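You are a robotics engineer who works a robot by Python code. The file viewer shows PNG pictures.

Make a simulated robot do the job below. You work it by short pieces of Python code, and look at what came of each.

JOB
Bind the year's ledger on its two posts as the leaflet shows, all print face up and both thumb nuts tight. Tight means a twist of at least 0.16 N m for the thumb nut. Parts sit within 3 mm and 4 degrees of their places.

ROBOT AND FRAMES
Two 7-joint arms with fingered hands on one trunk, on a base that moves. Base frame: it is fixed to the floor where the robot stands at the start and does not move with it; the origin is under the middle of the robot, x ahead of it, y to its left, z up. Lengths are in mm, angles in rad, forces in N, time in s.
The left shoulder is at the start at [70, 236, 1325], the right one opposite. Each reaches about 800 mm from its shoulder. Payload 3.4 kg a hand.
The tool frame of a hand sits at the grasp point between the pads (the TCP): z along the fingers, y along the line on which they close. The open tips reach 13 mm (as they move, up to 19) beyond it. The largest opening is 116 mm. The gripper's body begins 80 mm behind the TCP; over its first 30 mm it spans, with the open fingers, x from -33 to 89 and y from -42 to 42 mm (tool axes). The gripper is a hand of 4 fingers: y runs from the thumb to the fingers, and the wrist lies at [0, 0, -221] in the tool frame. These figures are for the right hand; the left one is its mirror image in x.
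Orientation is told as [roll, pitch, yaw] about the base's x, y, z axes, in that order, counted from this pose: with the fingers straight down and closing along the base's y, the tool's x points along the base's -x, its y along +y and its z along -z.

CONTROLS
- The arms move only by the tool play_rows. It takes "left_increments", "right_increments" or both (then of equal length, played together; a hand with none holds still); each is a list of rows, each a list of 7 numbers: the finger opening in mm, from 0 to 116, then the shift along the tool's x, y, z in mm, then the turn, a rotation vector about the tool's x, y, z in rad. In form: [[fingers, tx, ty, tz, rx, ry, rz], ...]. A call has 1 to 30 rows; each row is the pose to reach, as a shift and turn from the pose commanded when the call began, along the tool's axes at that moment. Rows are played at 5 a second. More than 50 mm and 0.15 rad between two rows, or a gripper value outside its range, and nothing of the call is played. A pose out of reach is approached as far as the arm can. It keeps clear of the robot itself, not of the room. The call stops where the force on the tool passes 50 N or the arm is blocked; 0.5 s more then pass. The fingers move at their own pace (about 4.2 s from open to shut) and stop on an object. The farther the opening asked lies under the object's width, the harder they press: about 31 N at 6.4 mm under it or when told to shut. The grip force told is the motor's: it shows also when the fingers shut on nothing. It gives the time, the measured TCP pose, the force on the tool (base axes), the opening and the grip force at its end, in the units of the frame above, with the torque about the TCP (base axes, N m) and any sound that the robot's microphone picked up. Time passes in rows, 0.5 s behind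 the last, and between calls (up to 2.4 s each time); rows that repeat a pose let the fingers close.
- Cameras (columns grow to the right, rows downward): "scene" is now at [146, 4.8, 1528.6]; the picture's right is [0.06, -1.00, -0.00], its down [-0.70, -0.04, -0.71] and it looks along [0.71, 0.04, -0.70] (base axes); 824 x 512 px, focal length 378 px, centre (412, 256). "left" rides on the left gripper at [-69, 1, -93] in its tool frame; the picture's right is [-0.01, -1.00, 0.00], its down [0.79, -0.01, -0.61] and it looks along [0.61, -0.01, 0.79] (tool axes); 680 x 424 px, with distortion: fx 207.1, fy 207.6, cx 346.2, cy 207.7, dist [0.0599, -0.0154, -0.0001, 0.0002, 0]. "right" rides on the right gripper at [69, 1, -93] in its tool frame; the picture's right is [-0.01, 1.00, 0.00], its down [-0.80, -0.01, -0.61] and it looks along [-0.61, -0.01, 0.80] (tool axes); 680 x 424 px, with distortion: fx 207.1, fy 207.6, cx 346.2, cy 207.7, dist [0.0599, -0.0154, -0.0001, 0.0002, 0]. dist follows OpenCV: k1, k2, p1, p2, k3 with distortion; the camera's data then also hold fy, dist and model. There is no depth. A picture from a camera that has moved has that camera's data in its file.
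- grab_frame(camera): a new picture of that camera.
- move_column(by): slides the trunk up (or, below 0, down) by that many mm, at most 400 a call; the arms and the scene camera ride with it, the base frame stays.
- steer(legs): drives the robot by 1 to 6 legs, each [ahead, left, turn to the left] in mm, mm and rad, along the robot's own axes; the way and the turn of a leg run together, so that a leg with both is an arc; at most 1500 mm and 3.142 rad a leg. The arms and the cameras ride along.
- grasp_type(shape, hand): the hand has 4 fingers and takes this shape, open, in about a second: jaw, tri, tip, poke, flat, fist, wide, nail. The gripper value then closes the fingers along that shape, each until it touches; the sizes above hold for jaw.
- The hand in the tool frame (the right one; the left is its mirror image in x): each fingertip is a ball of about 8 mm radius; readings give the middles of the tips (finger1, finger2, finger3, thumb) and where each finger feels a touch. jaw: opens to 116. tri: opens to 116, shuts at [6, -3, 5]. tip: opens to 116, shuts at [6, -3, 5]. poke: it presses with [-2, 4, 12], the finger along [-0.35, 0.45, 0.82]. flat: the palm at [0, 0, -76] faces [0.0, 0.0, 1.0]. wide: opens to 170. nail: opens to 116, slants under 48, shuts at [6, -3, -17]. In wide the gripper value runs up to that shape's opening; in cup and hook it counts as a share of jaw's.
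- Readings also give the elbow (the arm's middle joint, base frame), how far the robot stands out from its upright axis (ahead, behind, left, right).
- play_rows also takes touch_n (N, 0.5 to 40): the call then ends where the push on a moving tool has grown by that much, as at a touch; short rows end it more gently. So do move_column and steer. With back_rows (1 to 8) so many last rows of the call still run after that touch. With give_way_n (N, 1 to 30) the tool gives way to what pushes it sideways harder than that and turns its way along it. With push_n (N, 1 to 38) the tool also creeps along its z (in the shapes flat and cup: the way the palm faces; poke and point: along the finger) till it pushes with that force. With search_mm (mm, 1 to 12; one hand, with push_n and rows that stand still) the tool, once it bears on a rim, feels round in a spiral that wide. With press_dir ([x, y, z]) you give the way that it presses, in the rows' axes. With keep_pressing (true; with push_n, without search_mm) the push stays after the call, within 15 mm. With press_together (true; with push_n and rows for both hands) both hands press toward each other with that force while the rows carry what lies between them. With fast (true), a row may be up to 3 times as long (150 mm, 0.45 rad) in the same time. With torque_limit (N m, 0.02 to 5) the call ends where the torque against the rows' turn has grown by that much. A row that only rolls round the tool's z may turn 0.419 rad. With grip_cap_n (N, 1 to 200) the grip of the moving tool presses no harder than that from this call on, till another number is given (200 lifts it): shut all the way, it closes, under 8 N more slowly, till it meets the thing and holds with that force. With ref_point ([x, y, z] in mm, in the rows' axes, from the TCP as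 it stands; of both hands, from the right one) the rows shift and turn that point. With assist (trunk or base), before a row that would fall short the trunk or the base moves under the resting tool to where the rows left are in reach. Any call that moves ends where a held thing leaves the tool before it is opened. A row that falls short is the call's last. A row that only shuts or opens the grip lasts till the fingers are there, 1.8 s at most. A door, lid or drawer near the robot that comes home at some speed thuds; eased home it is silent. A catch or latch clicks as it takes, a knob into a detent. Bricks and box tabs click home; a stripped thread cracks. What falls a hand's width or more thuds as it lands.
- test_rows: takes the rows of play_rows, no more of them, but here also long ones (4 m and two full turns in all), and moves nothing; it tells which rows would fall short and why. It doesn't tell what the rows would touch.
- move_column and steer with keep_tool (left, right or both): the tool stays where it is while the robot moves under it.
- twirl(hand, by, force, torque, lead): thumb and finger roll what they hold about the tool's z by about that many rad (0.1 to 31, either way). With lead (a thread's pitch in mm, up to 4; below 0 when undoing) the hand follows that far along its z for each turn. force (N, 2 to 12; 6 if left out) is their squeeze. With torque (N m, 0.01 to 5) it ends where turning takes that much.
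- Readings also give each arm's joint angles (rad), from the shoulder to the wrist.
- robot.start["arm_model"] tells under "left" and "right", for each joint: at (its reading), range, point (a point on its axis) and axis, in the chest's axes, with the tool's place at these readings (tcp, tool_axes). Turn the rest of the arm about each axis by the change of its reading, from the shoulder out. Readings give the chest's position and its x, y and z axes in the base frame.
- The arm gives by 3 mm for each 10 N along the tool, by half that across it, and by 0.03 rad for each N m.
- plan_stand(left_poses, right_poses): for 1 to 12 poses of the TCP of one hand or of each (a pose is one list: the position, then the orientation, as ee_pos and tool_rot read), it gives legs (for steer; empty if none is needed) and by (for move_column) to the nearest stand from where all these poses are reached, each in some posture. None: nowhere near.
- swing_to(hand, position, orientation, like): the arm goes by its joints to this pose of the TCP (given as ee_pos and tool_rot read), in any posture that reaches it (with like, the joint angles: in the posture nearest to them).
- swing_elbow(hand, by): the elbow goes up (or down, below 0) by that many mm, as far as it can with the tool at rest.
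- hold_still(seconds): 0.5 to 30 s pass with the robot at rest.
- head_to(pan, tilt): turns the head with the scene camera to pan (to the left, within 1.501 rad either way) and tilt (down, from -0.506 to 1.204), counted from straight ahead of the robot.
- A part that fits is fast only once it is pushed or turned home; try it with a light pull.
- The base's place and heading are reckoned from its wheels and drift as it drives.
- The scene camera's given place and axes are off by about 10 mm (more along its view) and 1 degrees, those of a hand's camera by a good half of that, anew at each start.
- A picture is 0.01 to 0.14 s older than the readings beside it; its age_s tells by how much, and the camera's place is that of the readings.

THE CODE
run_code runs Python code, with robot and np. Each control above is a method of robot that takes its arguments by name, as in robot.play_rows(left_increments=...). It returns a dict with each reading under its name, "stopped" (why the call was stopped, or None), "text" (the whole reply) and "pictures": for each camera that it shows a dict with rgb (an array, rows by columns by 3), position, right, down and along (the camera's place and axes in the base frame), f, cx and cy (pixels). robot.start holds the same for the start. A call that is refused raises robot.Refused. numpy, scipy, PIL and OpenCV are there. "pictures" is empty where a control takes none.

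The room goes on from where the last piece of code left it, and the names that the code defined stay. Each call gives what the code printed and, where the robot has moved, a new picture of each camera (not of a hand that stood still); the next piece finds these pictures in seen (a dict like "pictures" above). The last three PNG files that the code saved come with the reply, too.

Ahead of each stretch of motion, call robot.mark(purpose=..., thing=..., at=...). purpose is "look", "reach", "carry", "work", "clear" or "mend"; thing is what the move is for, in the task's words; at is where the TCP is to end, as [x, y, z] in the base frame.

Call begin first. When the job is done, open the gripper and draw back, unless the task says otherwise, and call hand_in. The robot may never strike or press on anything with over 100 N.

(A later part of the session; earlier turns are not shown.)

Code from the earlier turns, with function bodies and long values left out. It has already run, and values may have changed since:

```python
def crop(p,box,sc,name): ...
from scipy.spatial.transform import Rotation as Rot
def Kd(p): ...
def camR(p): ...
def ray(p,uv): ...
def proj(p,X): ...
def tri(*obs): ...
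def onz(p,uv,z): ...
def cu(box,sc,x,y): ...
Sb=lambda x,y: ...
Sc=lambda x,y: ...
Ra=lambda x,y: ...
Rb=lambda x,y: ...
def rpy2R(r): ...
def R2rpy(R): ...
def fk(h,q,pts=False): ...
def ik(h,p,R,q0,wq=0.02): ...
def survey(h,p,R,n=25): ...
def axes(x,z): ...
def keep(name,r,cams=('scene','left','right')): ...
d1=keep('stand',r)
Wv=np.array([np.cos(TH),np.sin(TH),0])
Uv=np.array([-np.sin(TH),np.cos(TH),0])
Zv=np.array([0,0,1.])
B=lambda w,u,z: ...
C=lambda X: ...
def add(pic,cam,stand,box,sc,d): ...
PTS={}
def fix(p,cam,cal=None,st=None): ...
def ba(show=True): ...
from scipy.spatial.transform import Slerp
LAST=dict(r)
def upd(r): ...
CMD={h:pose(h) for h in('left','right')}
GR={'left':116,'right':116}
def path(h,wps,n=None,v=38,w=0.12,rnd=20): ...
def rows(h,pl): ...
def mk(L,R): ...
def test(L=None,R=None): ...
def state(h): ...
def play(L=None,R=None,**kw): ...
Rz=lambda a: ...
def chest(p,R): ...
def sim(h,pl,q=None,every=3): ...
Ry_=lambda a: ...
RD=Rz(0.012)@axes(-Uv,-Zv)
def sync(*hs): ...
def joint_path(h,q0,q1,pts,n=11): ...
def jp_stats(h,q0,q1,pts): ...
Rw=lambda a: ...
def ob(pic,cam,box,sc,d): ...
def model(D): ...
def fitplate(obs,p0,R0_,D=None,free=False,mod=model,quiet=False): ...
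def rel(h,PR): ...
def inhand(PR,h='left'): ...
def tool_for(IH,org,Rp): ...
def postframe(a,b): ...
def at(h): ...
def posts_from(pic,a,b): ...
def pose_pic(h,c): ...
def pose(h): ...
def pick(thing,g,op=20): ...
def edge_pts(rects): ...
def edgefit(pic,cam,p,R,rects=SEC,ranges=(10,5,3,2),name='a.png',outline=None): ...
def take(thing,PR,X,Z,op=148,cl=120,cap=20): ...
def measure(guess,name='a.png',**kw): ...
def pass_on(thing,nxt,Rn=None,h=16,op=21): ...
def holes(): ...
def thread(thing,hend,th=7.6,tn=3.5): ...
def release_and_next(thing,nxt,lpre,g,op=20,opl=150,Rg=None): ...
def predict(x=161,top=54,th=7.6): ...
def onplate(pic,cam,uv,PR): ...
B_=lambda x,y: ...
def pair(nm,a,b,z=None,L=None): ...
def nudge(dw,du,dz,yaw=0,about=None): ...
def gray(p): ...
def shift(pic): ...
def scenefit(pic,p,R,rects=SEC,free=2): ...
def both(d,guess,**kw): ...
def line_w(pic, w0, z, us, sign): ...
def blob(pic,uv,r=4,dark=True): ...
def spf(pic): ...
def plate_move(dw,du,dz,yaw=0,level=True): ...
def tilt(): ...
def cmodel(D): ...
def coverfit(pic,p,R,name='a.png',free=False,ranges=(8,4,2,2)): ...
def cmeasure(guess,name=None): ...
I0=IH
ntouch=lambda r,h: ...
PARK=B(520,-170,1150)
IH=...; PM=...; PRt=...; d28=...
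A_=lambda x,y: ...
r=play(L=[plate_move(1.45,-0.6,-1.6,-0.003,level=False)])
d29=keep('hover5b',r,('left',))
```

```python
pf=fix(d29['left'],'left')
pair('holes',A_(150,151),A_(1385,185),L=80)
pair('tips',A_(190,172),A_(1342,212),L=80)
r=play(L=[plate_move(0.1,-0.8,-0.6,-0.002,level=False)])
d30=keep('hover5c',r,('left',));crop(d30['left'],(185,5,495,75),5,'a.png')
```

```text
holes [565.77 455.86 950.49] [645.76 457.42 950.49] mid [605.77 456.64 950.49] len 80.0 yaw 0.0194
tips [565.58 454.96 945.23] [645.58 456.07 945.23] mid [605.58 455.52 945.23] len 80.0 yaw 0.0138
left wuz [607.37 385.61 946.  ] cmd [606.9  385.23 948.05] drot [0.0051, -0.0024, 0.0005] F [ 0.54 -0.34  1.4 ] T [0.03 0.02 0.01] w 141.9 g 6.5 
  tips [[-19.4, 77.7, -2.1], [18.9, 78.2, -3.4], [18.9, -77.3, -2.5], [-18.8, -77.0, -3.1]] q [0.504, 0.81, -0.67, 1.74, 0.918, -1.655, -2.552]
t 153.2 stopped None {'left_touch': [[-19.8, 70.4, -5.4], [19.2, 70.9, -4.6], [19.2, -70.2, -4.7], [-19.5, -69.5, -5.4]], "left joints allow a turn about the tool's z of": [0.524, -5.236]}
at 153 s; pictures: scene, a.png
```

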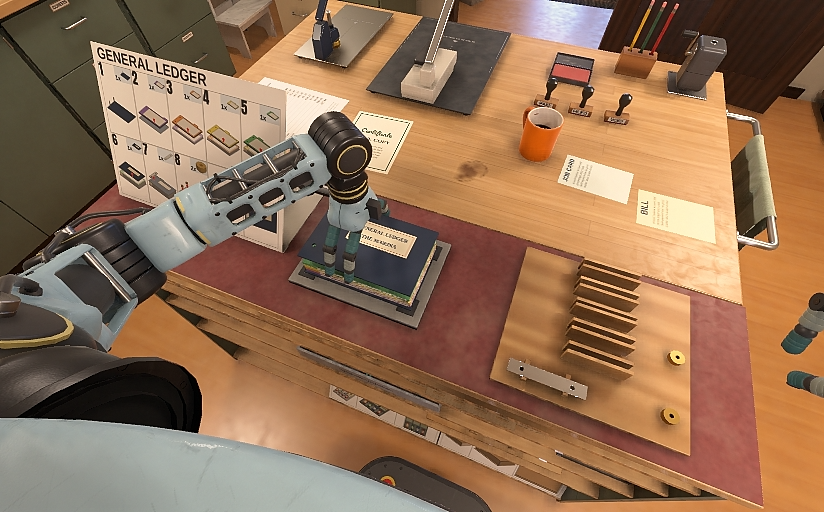

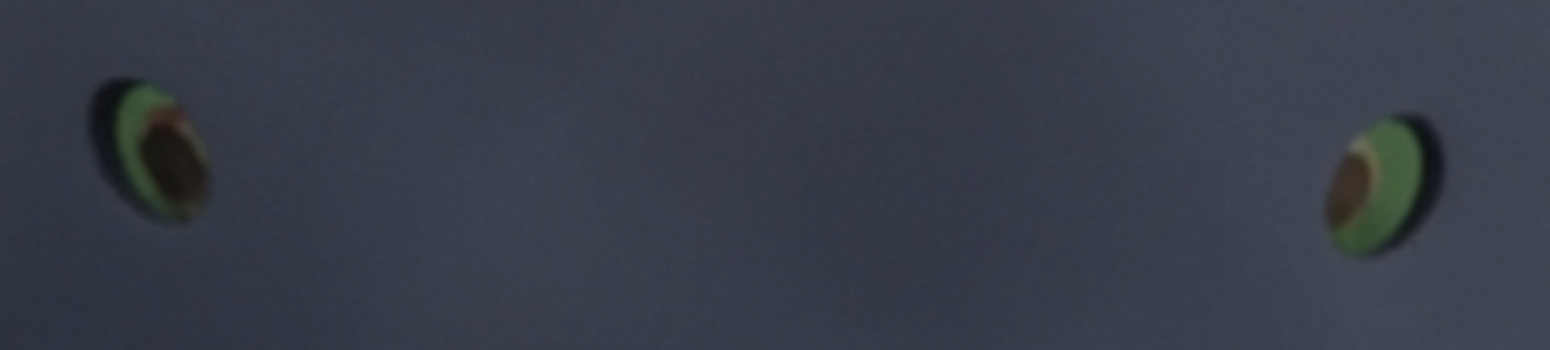

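```python
pf=fix(d30['left'],'left')
pair('holes',A_(150,151),A_(1385,185),L=80)
pair('tips',A_(173,163),A_(1339,192),L=80)
t0_=tilt()
r=play(L=[nudge(-0.55,-0.15,-z) for z in(0,1,2,2.8)],touch_n=2)
IH=cmeasure(IH);holes()
if not r['stopped'] and abs(tilt()-t0_)<0.008:
    r=play(L=[nudge(0,0,-z) for z in(1.5,3.5,5.5,7.2,8.5)],touch_n=2)
    IH=cmeasure(IH);holes()
d31=keep('covdown',r);crop(d31['left'],(165,0,515,80),4.5,'a.png')
```

```text
holes [566.95 455.07 950.29] [646.95 455.98 950.29] mid [606.95 455.53 950.29] len 80.0 yaw 0.0113
tips [565.99 454.58 945.49] [645.98 455.68 945.49] mid [605.98 455.13 945.49] len 80.0 yaw 0.0137
left wuz [605.92 386.19 942.97] cmd [606.35 385.08 945.25] drot [0.0056, -0.0018, 0.0002] F [-0.42  0.15 -0.9 ] T [ 0.03  0.   -0.02] w 141.9 g 7.3 
  tips [[-19.4, 77.7, -2.1], [18.9, 78.2, -3.4], [18.9, -77.3, -2.5], [-18.8, -77.0, -3.1]] q [0.503, 0.808, -0.674, 1.735, 0.915, -1.649, -2.553]
t 154.4 stopped None {'left_touch': [[-19.4, 70.9, -4.6], [18.5, 70.8, -4.9], [19.3, -70.3, -5.5], [-18.6, -70.0, -5.2]], "left joints allow a turn about the tool's z of": [0.524, -5.236]}
edges 147 inl 142 med 0.11
in hand [-70.08  -0.64  -4.05] [-0.0028, -0.0021, 0.0031] 
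 tips in cover frame [[50.9, 78.2, 2.1], [89.2, 78.6, 0.7], [88.7, -76.9, 1.1], [51.0, -76.5, 0.6]]
holes [array([565.64, 455.85, 947.45]), array([645.64, 456.65, 947.49]), array([607.58, 261.26, 945.82])]
left wuz [604.7  385.39 934.54] cmd [606.35 385.08 936.75] drot [0.006, -0.002, -0.0016] F [ 0.4  -1.66 -0.9 ] T [0.04 0.01 0.07] w 141.9 g 6.6 
  tips [[-19.4, 77.7, -2.1], [18.9, 78.2, -3.4], [18.9, -77.3, -2.5], [-18.8, -77.0, -3.1]] q [0.492, 0.803, -0.681, 1.721, 0.906, -1.628, -2.557]
t 155.7 stopped None {'left_touch': [[-18.3, 71.4, -4.3], [19.0, 71.0, -5.1], [18.7, -70.3, -5.1], [-18.7, -70.0, -4.6]], "left joints allow a turn about the tool's z of": [0.524, -5.236]}
edges 145 inl 140 med 0.11
in hand [-70.03  -0.64  -3.93] [-0.0036, -0.0016, 0.0027] 
 tips in cover frame [[50.8, 78.2, 2.0], [89.1, 78.6, 0.7], [88.7, -76.9, 1.0], [51.0, -76.5, 0.5]]
holes [array([564.54, 455.05, 938.95]), array([644.54, 455.74, 938.94]), array([606.21, 260.41, 937.33])]
at 156 s; pictures: scene, left, a.png
```

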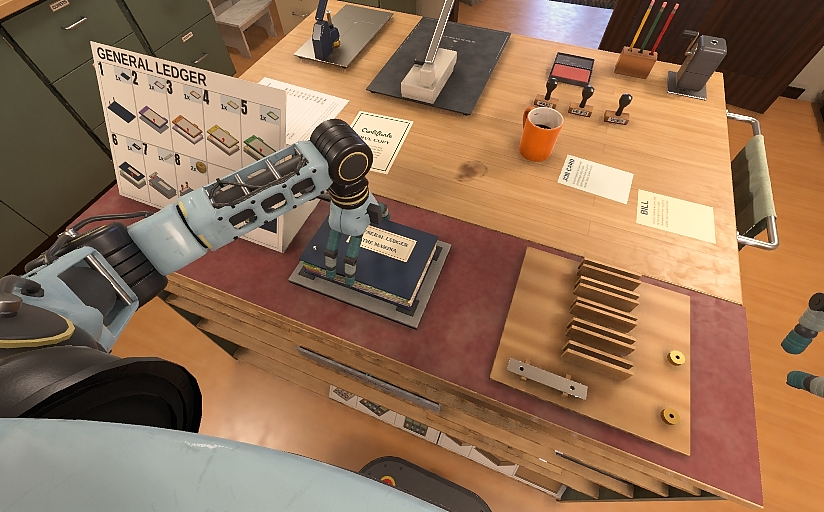

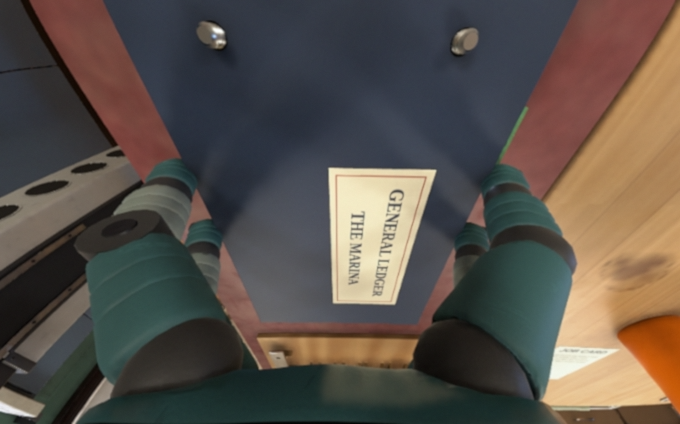

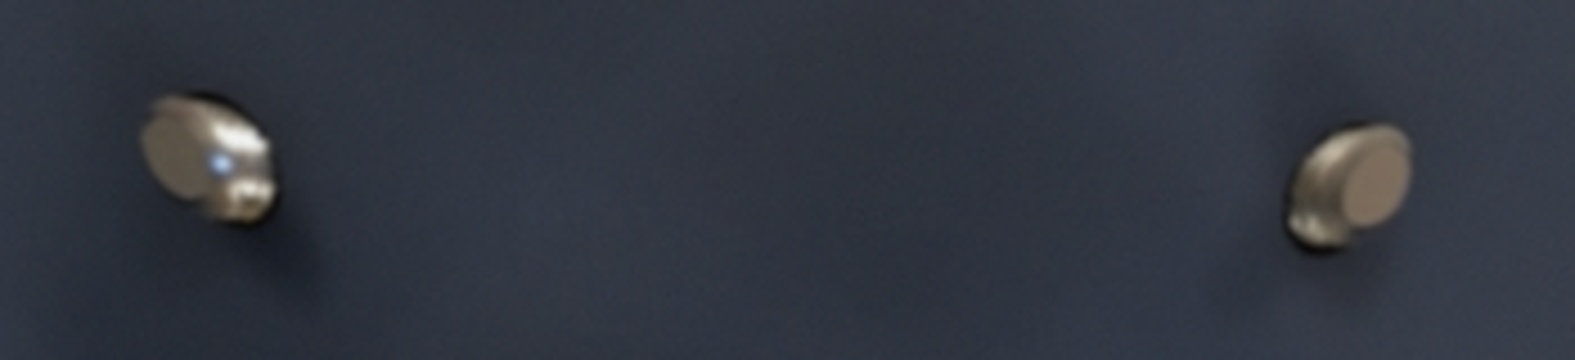

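```python
crop(d31['right'],(330,168,372,232),18,'a.png');crop(d31['scene'],(495,335,625,410),10,'b.png');crop(d31['right'],(260,80,365,125),12,'c.png')
pf=fix(d1['right'],'right');A_=lambda x,y:cu((290,25),6,x,y)
for uv in[(632,177),(619,281),(1114,154),(1089,259)]: print('bar',C(onz(pf,A_(*uv),900.5)))
for uv in[(706,314),(736,313),(946,300),(974,300),(730,152),(760,152),(982,143),(1013,143)]: print('rest',C(onz(pf,A_(*uv),897)))
```

```text
bar [499.87 -50.63 900.5 ]
bar [521.93 -50.87 900.5 ]
bar [498.48  72.15 900.5 ]
bar [520.41  74.18 900.5 ]
rest [530.29 -24.94 897.  ]
rest [530.25 -16.65 897.  ]
rest [528.8   40.44 897.  ]
rest [529.02  48.09 897.  ]
rest [495.48 -25.26 897.  ]
rest [495.66 -17.48 897.  ]
rest [495.37  39.25 897.  ]
rest [495.6   47.19 897.  ]
at 156 s; pictures: a.png, b.png, c.png
```

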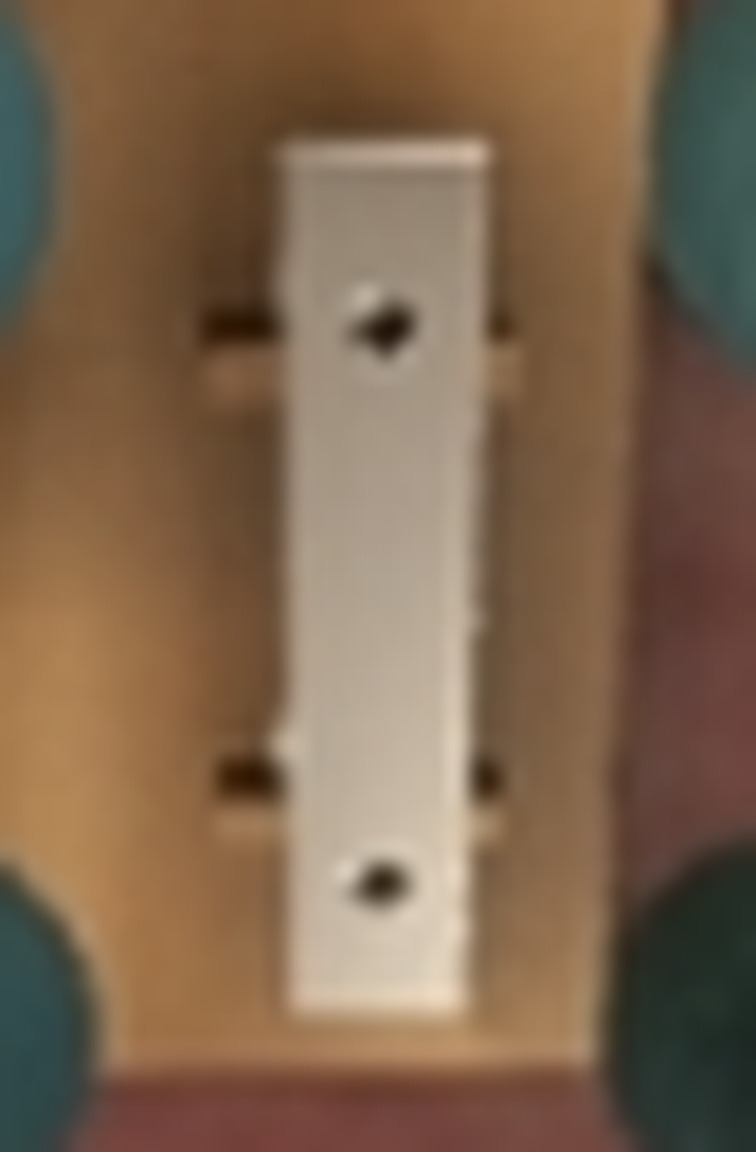

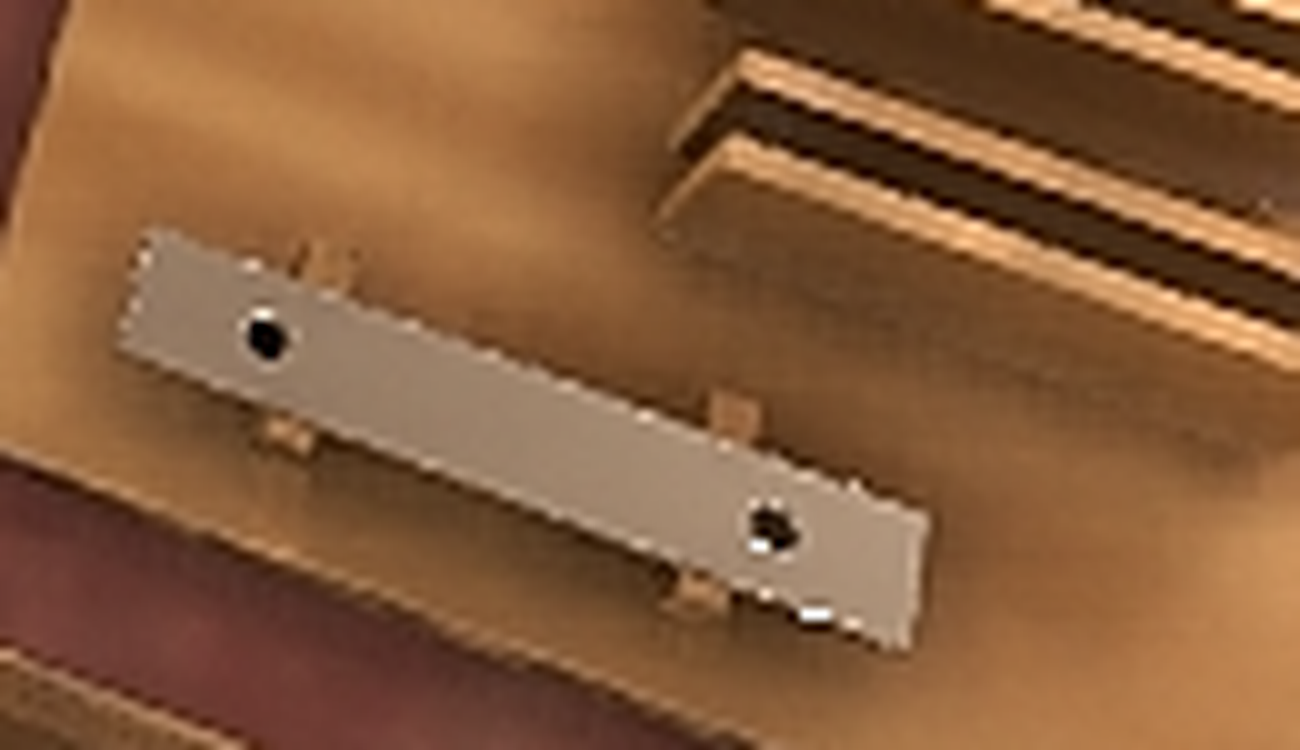

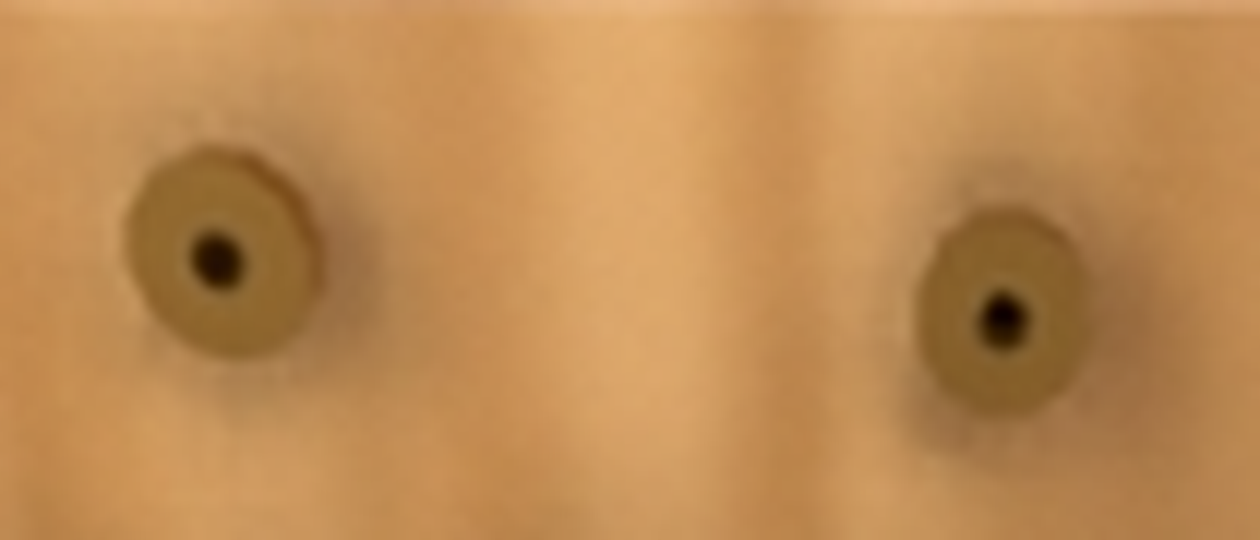

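```python
p,R=CMD['left'];GR['left']=155
hb=B(509.7,11.4,930)
pL=[(p,R,155)]+path('left',[(p+Zv*42,R,155),(B(560,260,985),RD,100),(hb+Zv*45,RD,28),(hb,RD,28)],v=22,rnd=14)
t=robot.test_rows(**mk(pL,None))['text'];print(len(pL),t);sim('left',pL,every=9)
if 'short' not in t:
    robot.mark(purpose='reach',thing='binding bar',at=B(509.7,11.4,905).tolist())
    r=play(L=pL);d32=keep('barhover',r)
    crop(d32['left'],(270,30,430,300),4.5,'a.png');crop(d32['scene'],(285,185,465,335),8,'b.png')
```

```text
25 every row is in reach
left fingertips at the last pose, as now bent (base frame): [[432.0, -22.0, 929.0], [427.0, -59.0, 929.0], [582.0, -76.0, 929.0], [586.0, -38.0, 930.0]]
8 [ 0.56  0.64 -0.76  1.94  0.87 -1.85 -2.27] e0.0 m0.16 [ 207.  384. -184.]
17 [ 0.65  0.13 -1.04  1.74  0.66 -1.93 -1.96] e0.0 m0.08 [ 245.  248. -209.]
24 [ 0.65 -0.11 -1.17  1.41  0.56 -1.76 -1.91] e0.0 m0.25 [ 239.  180. -206.]
left wuz [510.14  11.42 927.37] cmd [509.7  11.4 930. ] drot [0.0058, -0.0049, 0.0003] F [ 1.08 -0.58 -0.2 ] T [ 0.01  0.03 -0.01] w 27.9 g 0.0 
  tips [[-19.1, 21.8, 3.5], [18.8, 21.8, 4.7], [19.1, -21.7, 5.1], [-19.4, -22.3, 5.6]] q [0.77, -0.058, -1.307, 1.426, 0.721, -1.689, -1.81]
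t 162.6 stopped None {"left joints allow a turn about the tool's z of": [1.396, -1.571]}
at 163 s; pictures: scene, left, a.png, b.png
```

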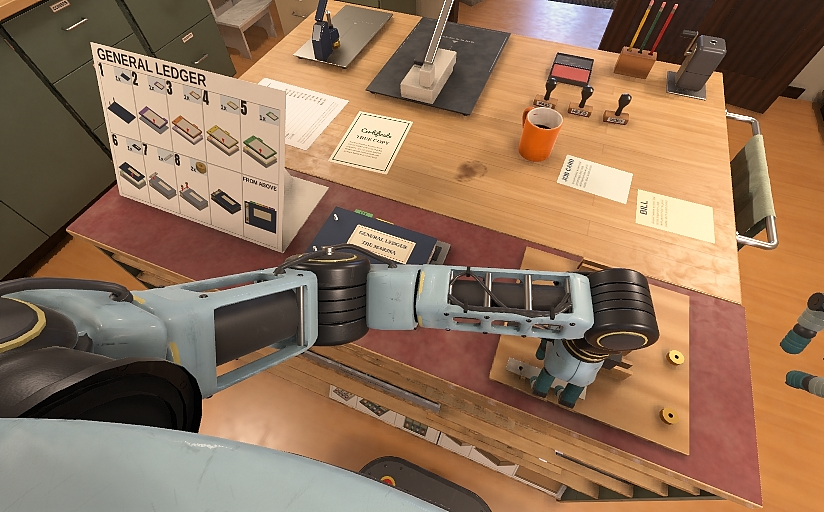

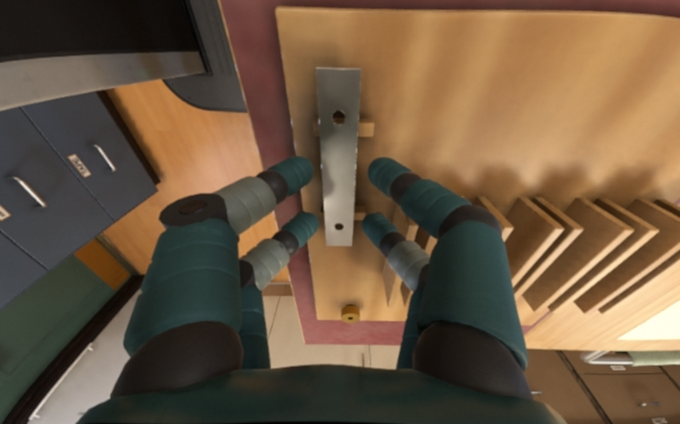

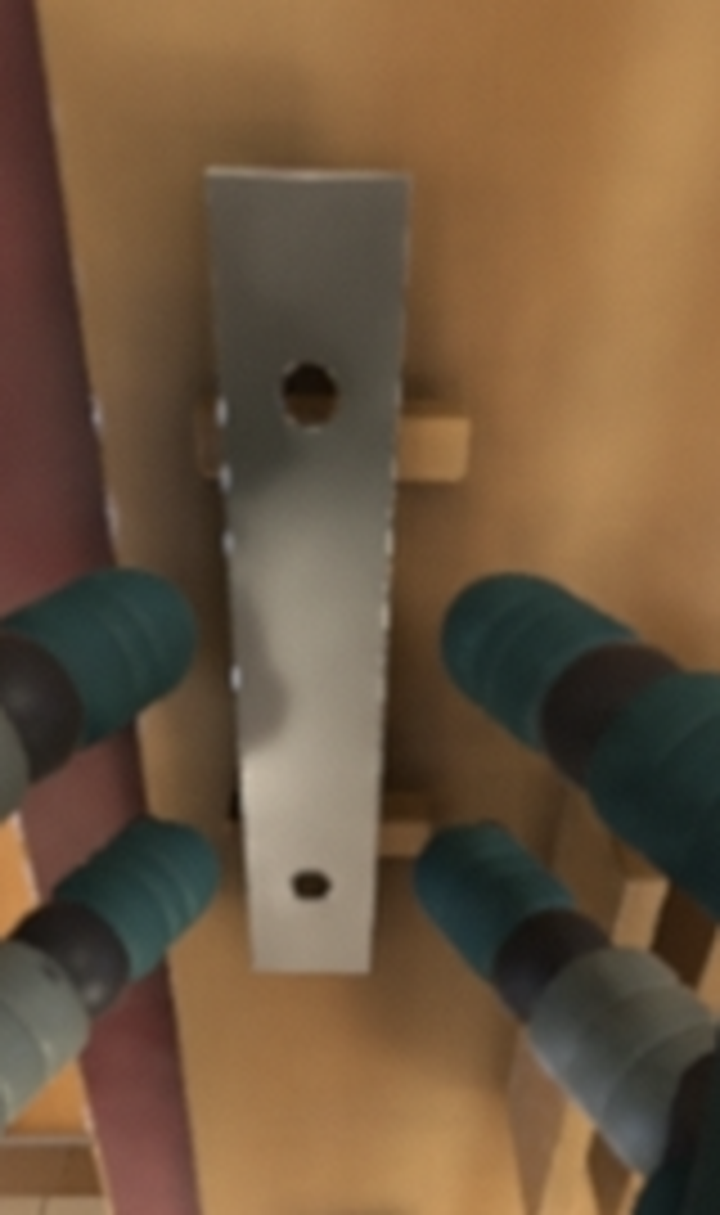

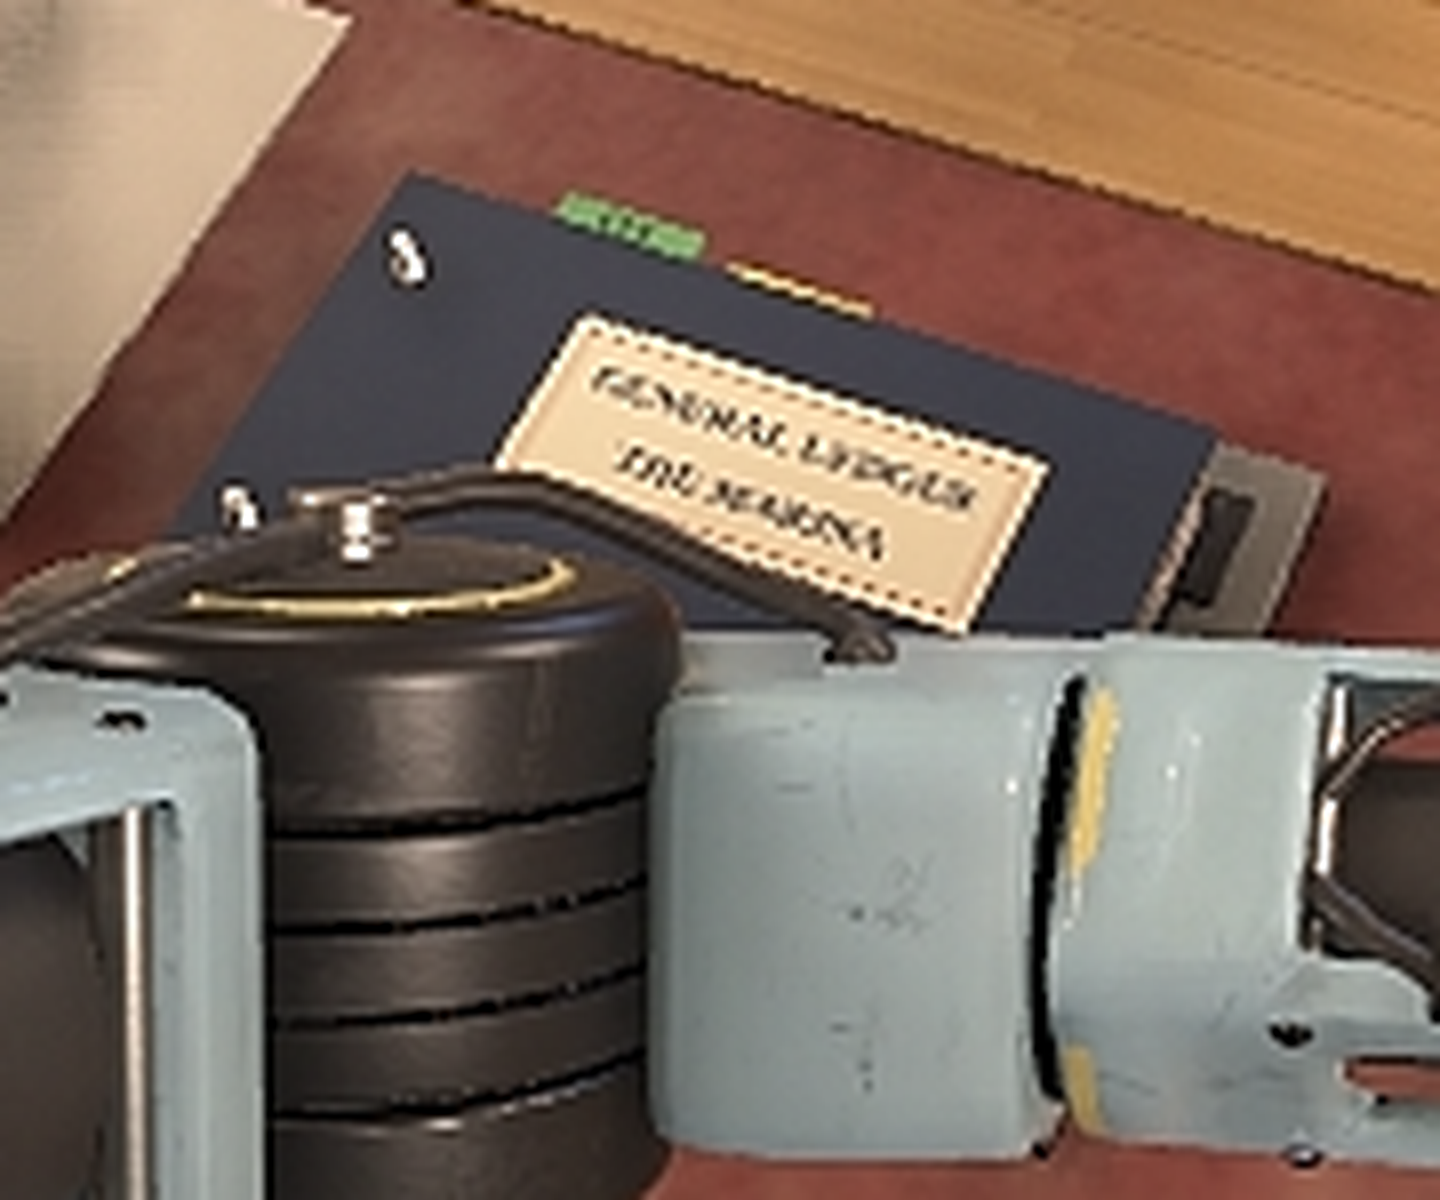

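```python
pf=fix(d32['left'],'left');A_=lambda x,y:cu((270,30),4.5,x,y)
pair('bar holes',A_(310,394),A_(311,885),L=80)
pair('bar holes z900.5',A_(310,394),A_(311,885),z=900.5)
for uv in[(205,171),(412,178),(253,970),(370,973)]: print('bar',C(onz(pf,A_(*uv),900.3)))
for uv in[(470,417),(466,481),(430,822),(415,855)]: print('rest',C(onz(pf,A_(*uv),896.3)))
print('board FL',C(onz(pf,(275.5,7),888.3)),C(PTS['boardFL']),C(PTS['barL']),C(PTS['barR']),'divider',C(onz(pf,A_(626,876),922)))
p,R=pose('left');print((proj(pf,p+np.array(LAST['left_fingertips'])@R.T)-(270,30))*4.5)
```

```text
bar holes [508.9   50.23 899.62] [509.75 -29.77 899.62] mid [509.33  10.23 899.62] len 80.0 yaw -93.6075
bar holes z900.5 [508.92  50.44 900.5 ] [509.77 -28.97 900.5 ] mid [509.35  10.73 900.5 ] len 79.4 yaw -93.6075
bar [497.69  71.71 900.3 ]
bar [519.56  71.81 900.3 ]
bar [499.17 -50.69 900.3 ]
bar [521.02 -50.86 900.3 ]
rest [529.05  47.29 896.3 ]
rest [529.46  39.36 896.3 ]
rest [529.73 -17.84 896.3 ]
rest [527.75 -25.22 896.3 ]
board FL [479.71  92.38 888.3 ] [479.64  93.35 887.82] [508.94  51.76 900.31] [509.7  -28.24 900.32] divider [554.25  -6.36 922.  ]
[[119.71 631.53]
 [156.29 873.96]
 [466.99 878.68]
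 [504.78 627.97]]
at 163 s; pictures: none, as the robot has not moved
```

```python
r=play(L=[nudge(-1.2,-0.6,-z) for z in(4,10,16,21,24.6)])
d33=keep('barlow',r,('left',))
if np.linalg.norm(r['left_ft_force'])<3 and not r.get('left_touch') and abs(pose('left')[0][2]-902.7)<1.3:
    r=play(L=[(*CMD['left'],0)]*2,grip_cap_n=12)
d34=keep('bargrip',r,('left',));crop(d34['left'],(270,30,430,300),4.5,'a.png')
```

```text
left wuz [506.69  11.26 901.68] cmd [508.5  10.8 905.4] drot [0.0073, -0.003, -0.0006] F [-0.65 -0.48  1.3 ] T [-0.01 -0.02 -0.02] w 27.9 g 0.1 
  tips [[-19.1, 21.8, 3.5], [18.8, 21.8, 4.7], [19.1, -21.7, 5.1], [-19.4, -22.3, 5.6]] q [0.745, -0.065, -1.337, 1.37, 0.698, -1.625, -1.822]
t 164.2 stopped None {'left_touch': [None, None, [18.6, -46.2, -21.5], None], "left joints allow a turn about the tool's z of": [1.396, -1.396]}
at 164 s; pictures: scene, left, a.png
```

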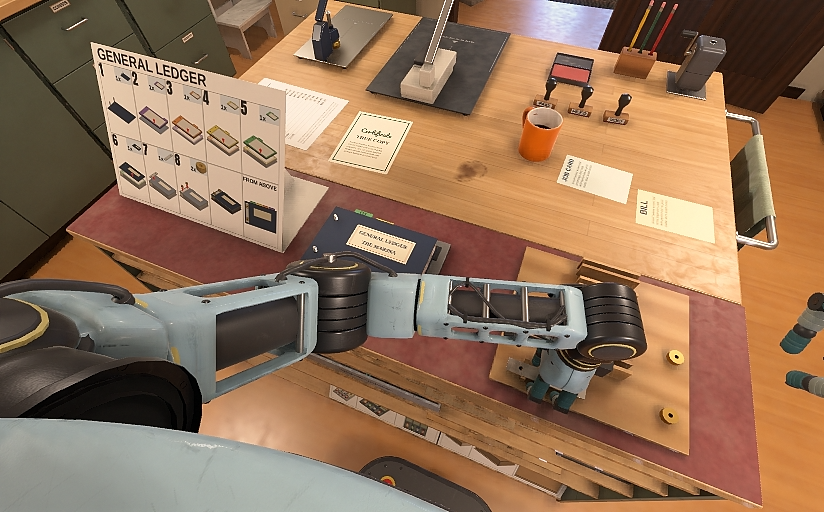

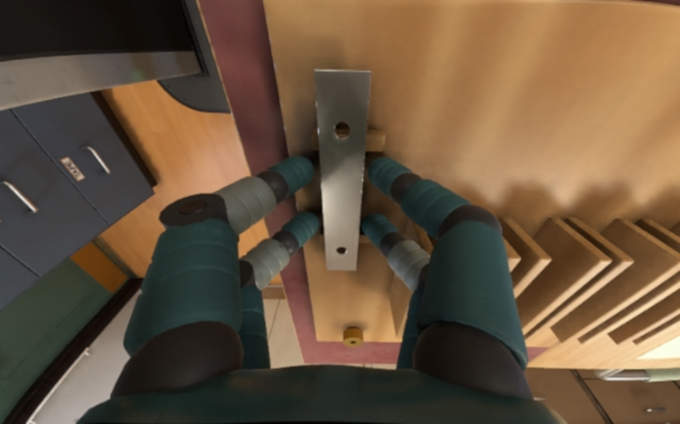

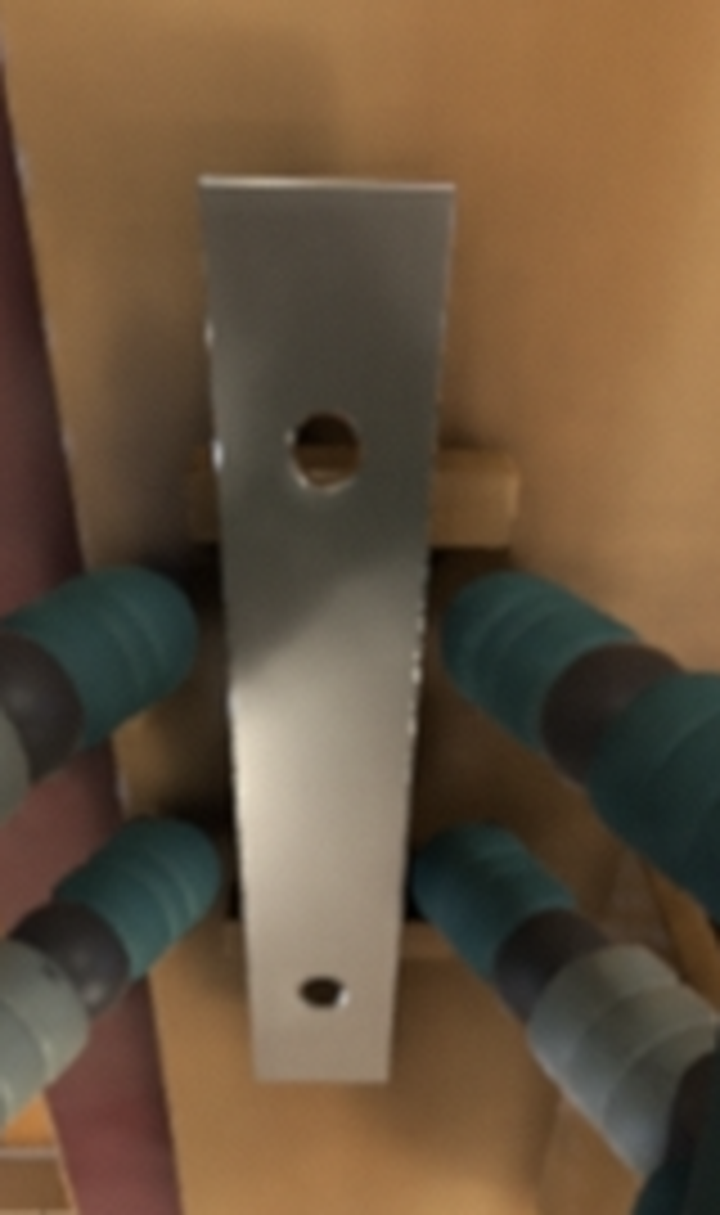

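```python
def bmodel(D): return dict(h1=(-40,0,0),h2=(40,0,0),a=(-D[0],D[1],0),b=(-D[0],-D[1],0),c=(D[0],D[1],0),d=(D[0],-D[1],0))
DB=np.array([61.7,11.])
oB=ob(d34['left'],'left',(270,30),4.5,dict(h1=(326,450),h2=(323,992),a=(199,177),b=(458,186),c=(256,1080),d=(388,1083)))
p,R=pose('left');PB=fitplate(oB,p,R,D=DB,free=True,mod=bmodel);print(rel('left',PB))
zb=rel('left',PB)[0][2]
if 0.5<zb<4:
    r=play(L=[(*CMD['left'],0)]*2,grip_cap_n=12)
    d35=keep('bargrip2',r,('left',));crop(d35['left'],(270,30,430,300),4.5,'a.png')
```

```text
rms 0.12 max 0.29 [61.68 10.92]
(array([ 0.16, -1.57,  2.58]), [0.0145, 0.0044, 0.0003])
left wuz [507.04  11.43 901.36] cmd [508.5  10.8 905.4] drot [0.0077, -0.002, 0.0002] F [-0.25  0.37 -0.4 ] T [ 0.03  0.   -0.02] w 18.7 g 12.4 
  tips [[-19.5, 17.1, 4.6], [19.3, 15.7, 2.9], [19.0, -15.6, 4.0], [-19.2, -15.2, 4.2]] q [0.745, -0.065, -1.337, 1.368, 0.698, -1.625, -1.824]
t 165.4 stopped None {'left_mean force': [-0.02, -0.16, 0.57], 'left_touch': [[-19.1, 11.2, 3.9], [18.4, 10.6, 3.5], [19.2, -10.9, 4.4], [-18.5, -10.6, 3.8]], 'right_mean force': [-0.04, 0.01, -0.14], "left joints allow a turn about the tool's z of": [1.396, -1.396]}
at 165 s; pictures: scene, left, a.png
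```

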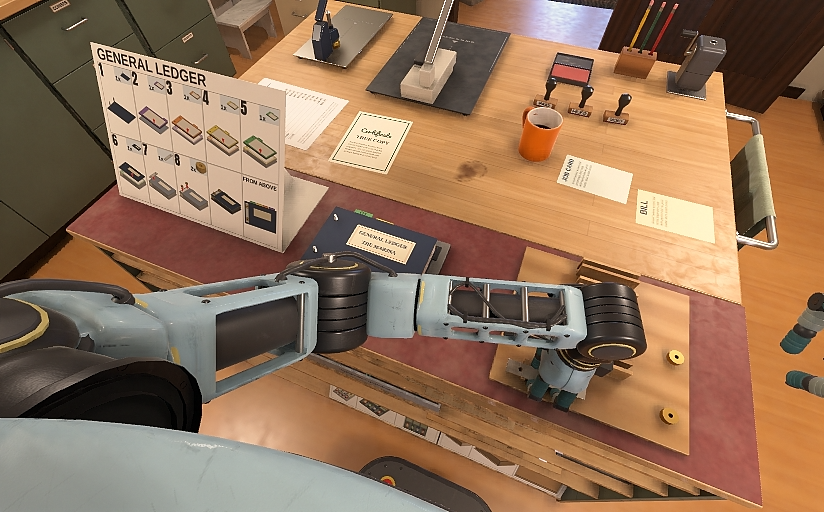

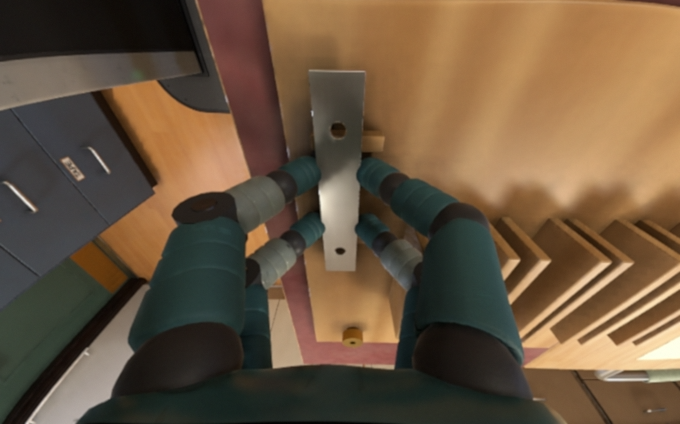

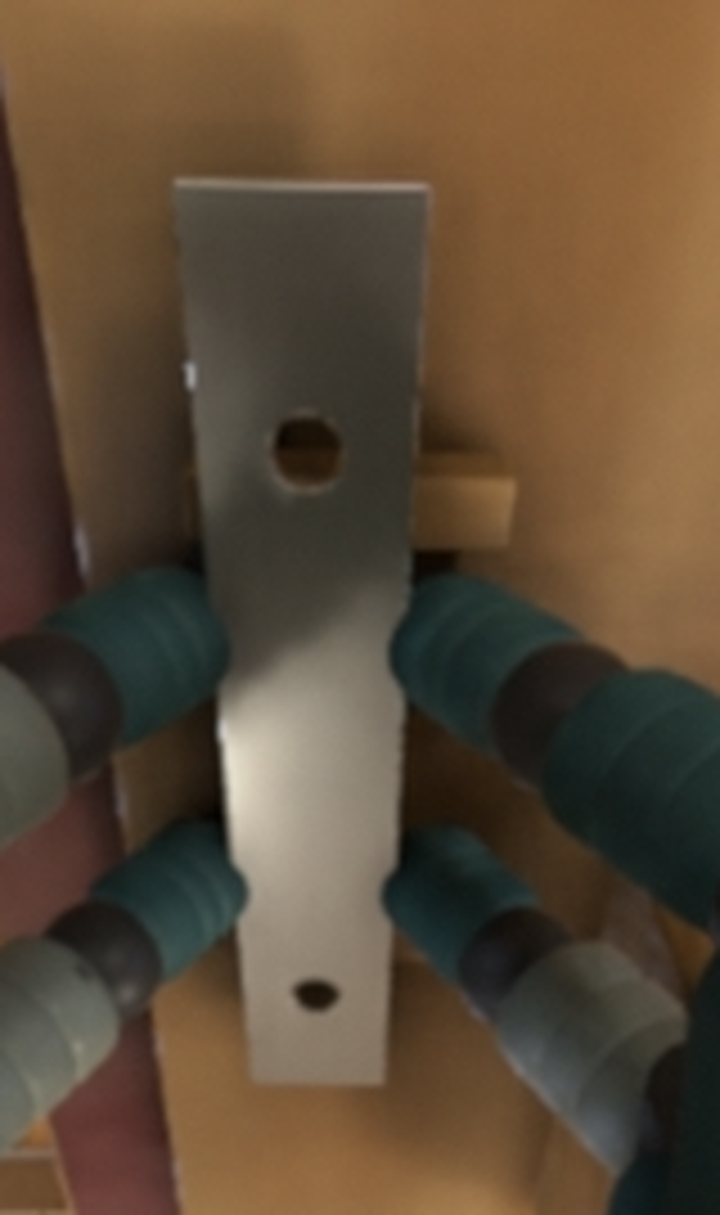

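```python
oB=ob(d35['left'],'left',(270,30),4.5,dict(h1=(307,451),h2=(317,995),a=(172,179),b=(433,186),c=(251,1082),d=(384,1085)))
p,R=pose('left');PB=fitplate(oB,p,R,D=DB,mod=bmodel);print(rel('left',PB))
IB=inhand(PB);rv=Rot.from_matrix(IB[1]).as_rotvec();rv[0]=0;IB=(IB[0],Rot.from_rotvec(rv).as_matrix())
PRb=Rz(np.pi/2)@PRt;hv,Rh=tool_for(IB,PM+Zv*9,PRb);sync('left');p,R=CMD['left']
mid=Slerp([0,1],Rot.from_matrix([R,Rh]))
pL=path('left',[(p+Zv*45-Wv*3,R,0),(B(550,220,980),mid(.5).as_matrix(),0),(hv+Zv*22,Rh,0),(hv,Rh,0)],v=26,w=0.11,rnd=10)
t=robot.test_rows(**mk(pL,None))['text'];print(len(pL),t)
if 'short' not in t:
    robot.mark(purpose='carry',thing='binding bar',at=hv.tolist())
    r=play(L=pL);d36=keep('barhov',r);crop(d36['left'],(270,30,430,300),4.5,'a.png')
```

```text
rms 0.19 max 0.44 
(array([ 0.27, -0.12,  2.29]), [0.0239, 0.0057, -0.0116])
23 every row is in reach
left fingertips at the last pose, as now bent (base frame): [[634.0, 366.0, 950.0], [672.0, 362.0, 950.0], [675.0, 394.0, 950.0], [638.0, 398.0, 950.0]]
left wuz [604.39 456.78 954.62] cmd [604.55 455.06 956.  ] drot [-0.0074, 0.0006, 0.0021] F [ 0.86  0.41 -1.1 ] T [-0.04  0.02  0.01] w 19.6 g 12.2 
  tips [[-19.5, 17.1, 4.6], [19.3, 15.7, 2.9], [19.0, -15.6, 4.0], [-19.2, -15.2, 4.2]] q [0.515, 0.993, -0.667, 1.681, 1.079, -1.56, -1.124]
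t 171.2 stopped None {'left_touch': [[-19.2, 10.8, 3.9], [19.2, 10.7, 3.2], [18.4, -11.1, 3.6], [-19.0, -10.9, 3.9]], "left joints allow a turn about the tool's z of": [1.92, -5.061]}
at 171 s; pictures: scene, left, a.png
```

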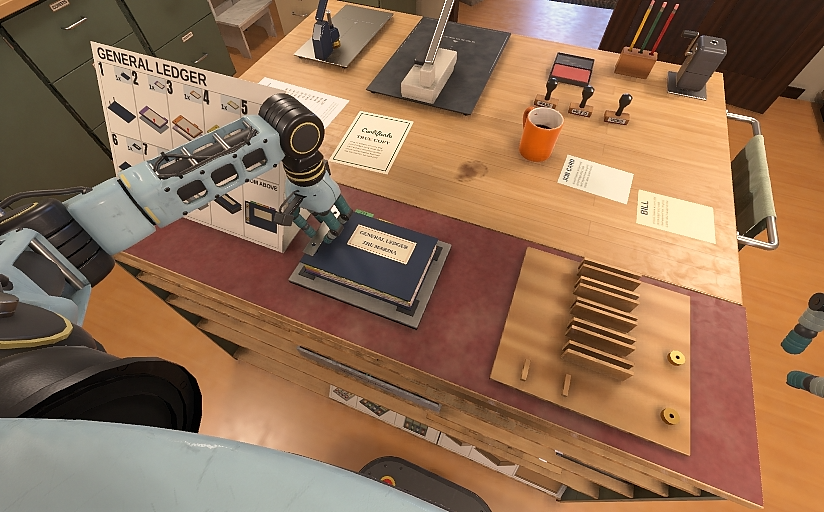

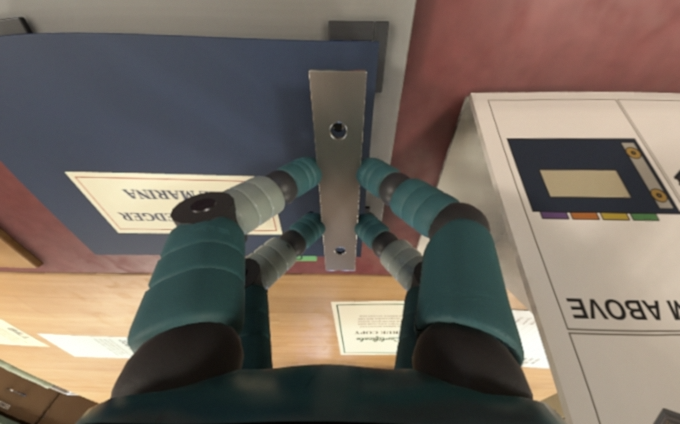

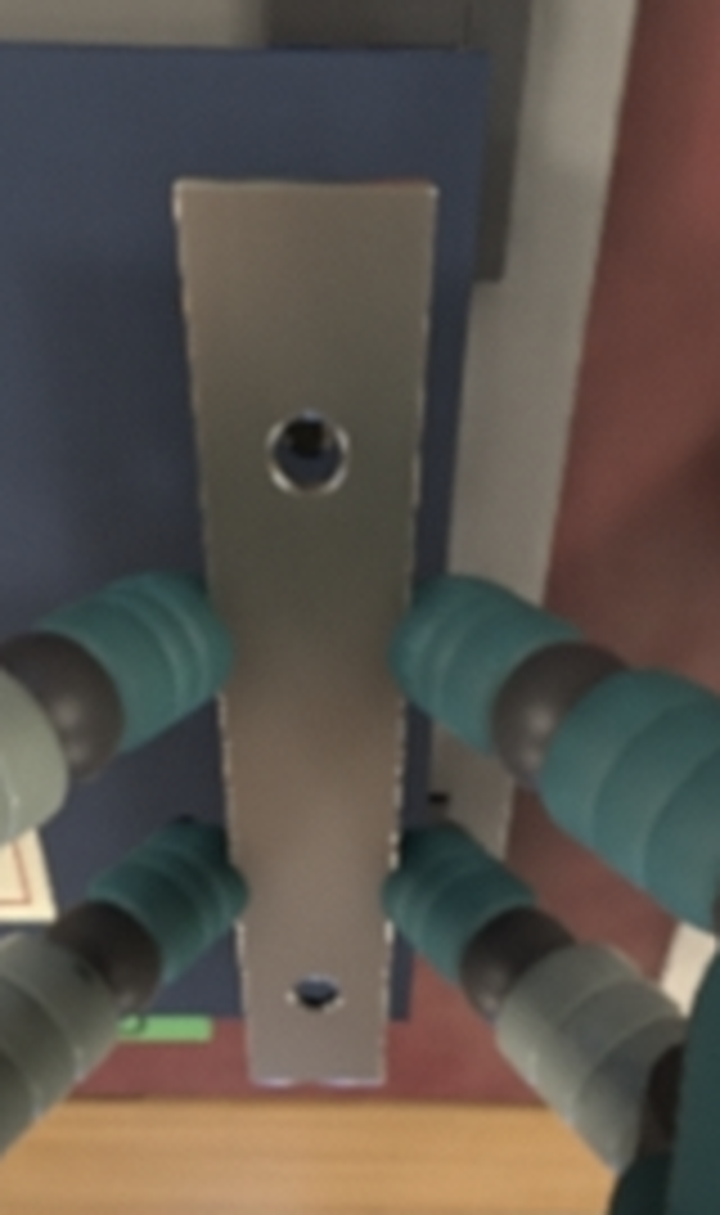

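```python
pf=fix(d36['left'],'left');A_=lambda x,y:cu((270,30),4.5,x,y)
pair('bar holes',A_(308,452),A_(316,993),L=80)
oB=ob(d36['left'],'left',(270,30),4.5,dict(h1=(308,452),h2=(316,993),a=(171,179),b=(440,186),c=(249,1083),d=(384,1085)))
p,R=pose('left');PB=fitplate(oB,p,R,D=DB,mod=bmodel);print([C(PB[0]+PB[1]@[x,0,0]) for x in(-40,40)])
pair('cover spine',A_(489,53),A_(408,1021),L=140.6)
pair('cover spine',A_(489,53),A_(408,1021),z=931.6)
print('tip',C(onz(pf,A_(308,433),944.7)))
crop(d36['left'],(325,116,353,144),28,'a.png');crop(d36['left'],(490,110,680,240),7,'b.png')
```

```text
bar holes [564.8  456.29 951.96] [644.8  457.51 951.96] mid [604.8  456.9  951.96] len 80.0 yaw 0.0152
rms 0.30 max 0.49 
[array([564.49, 456.45, 953.59]), array([644.47, 457.44, 952.62])]
cover spine [534.1  472.71 931.94] [674.69 474.29 931.94] mid [604.4  473.5  931.94] len 140.6 yaw 0.0112
cover spine [534.1  472.75 931.6 ] [675.1  474.33 931.6 ] mid [604.6  473.54 931.6 ] len 141.0 yaw 0.0112
tip [565.06 455.99 944.7 ]
at 171 s; pictures: a.png, b.png
```

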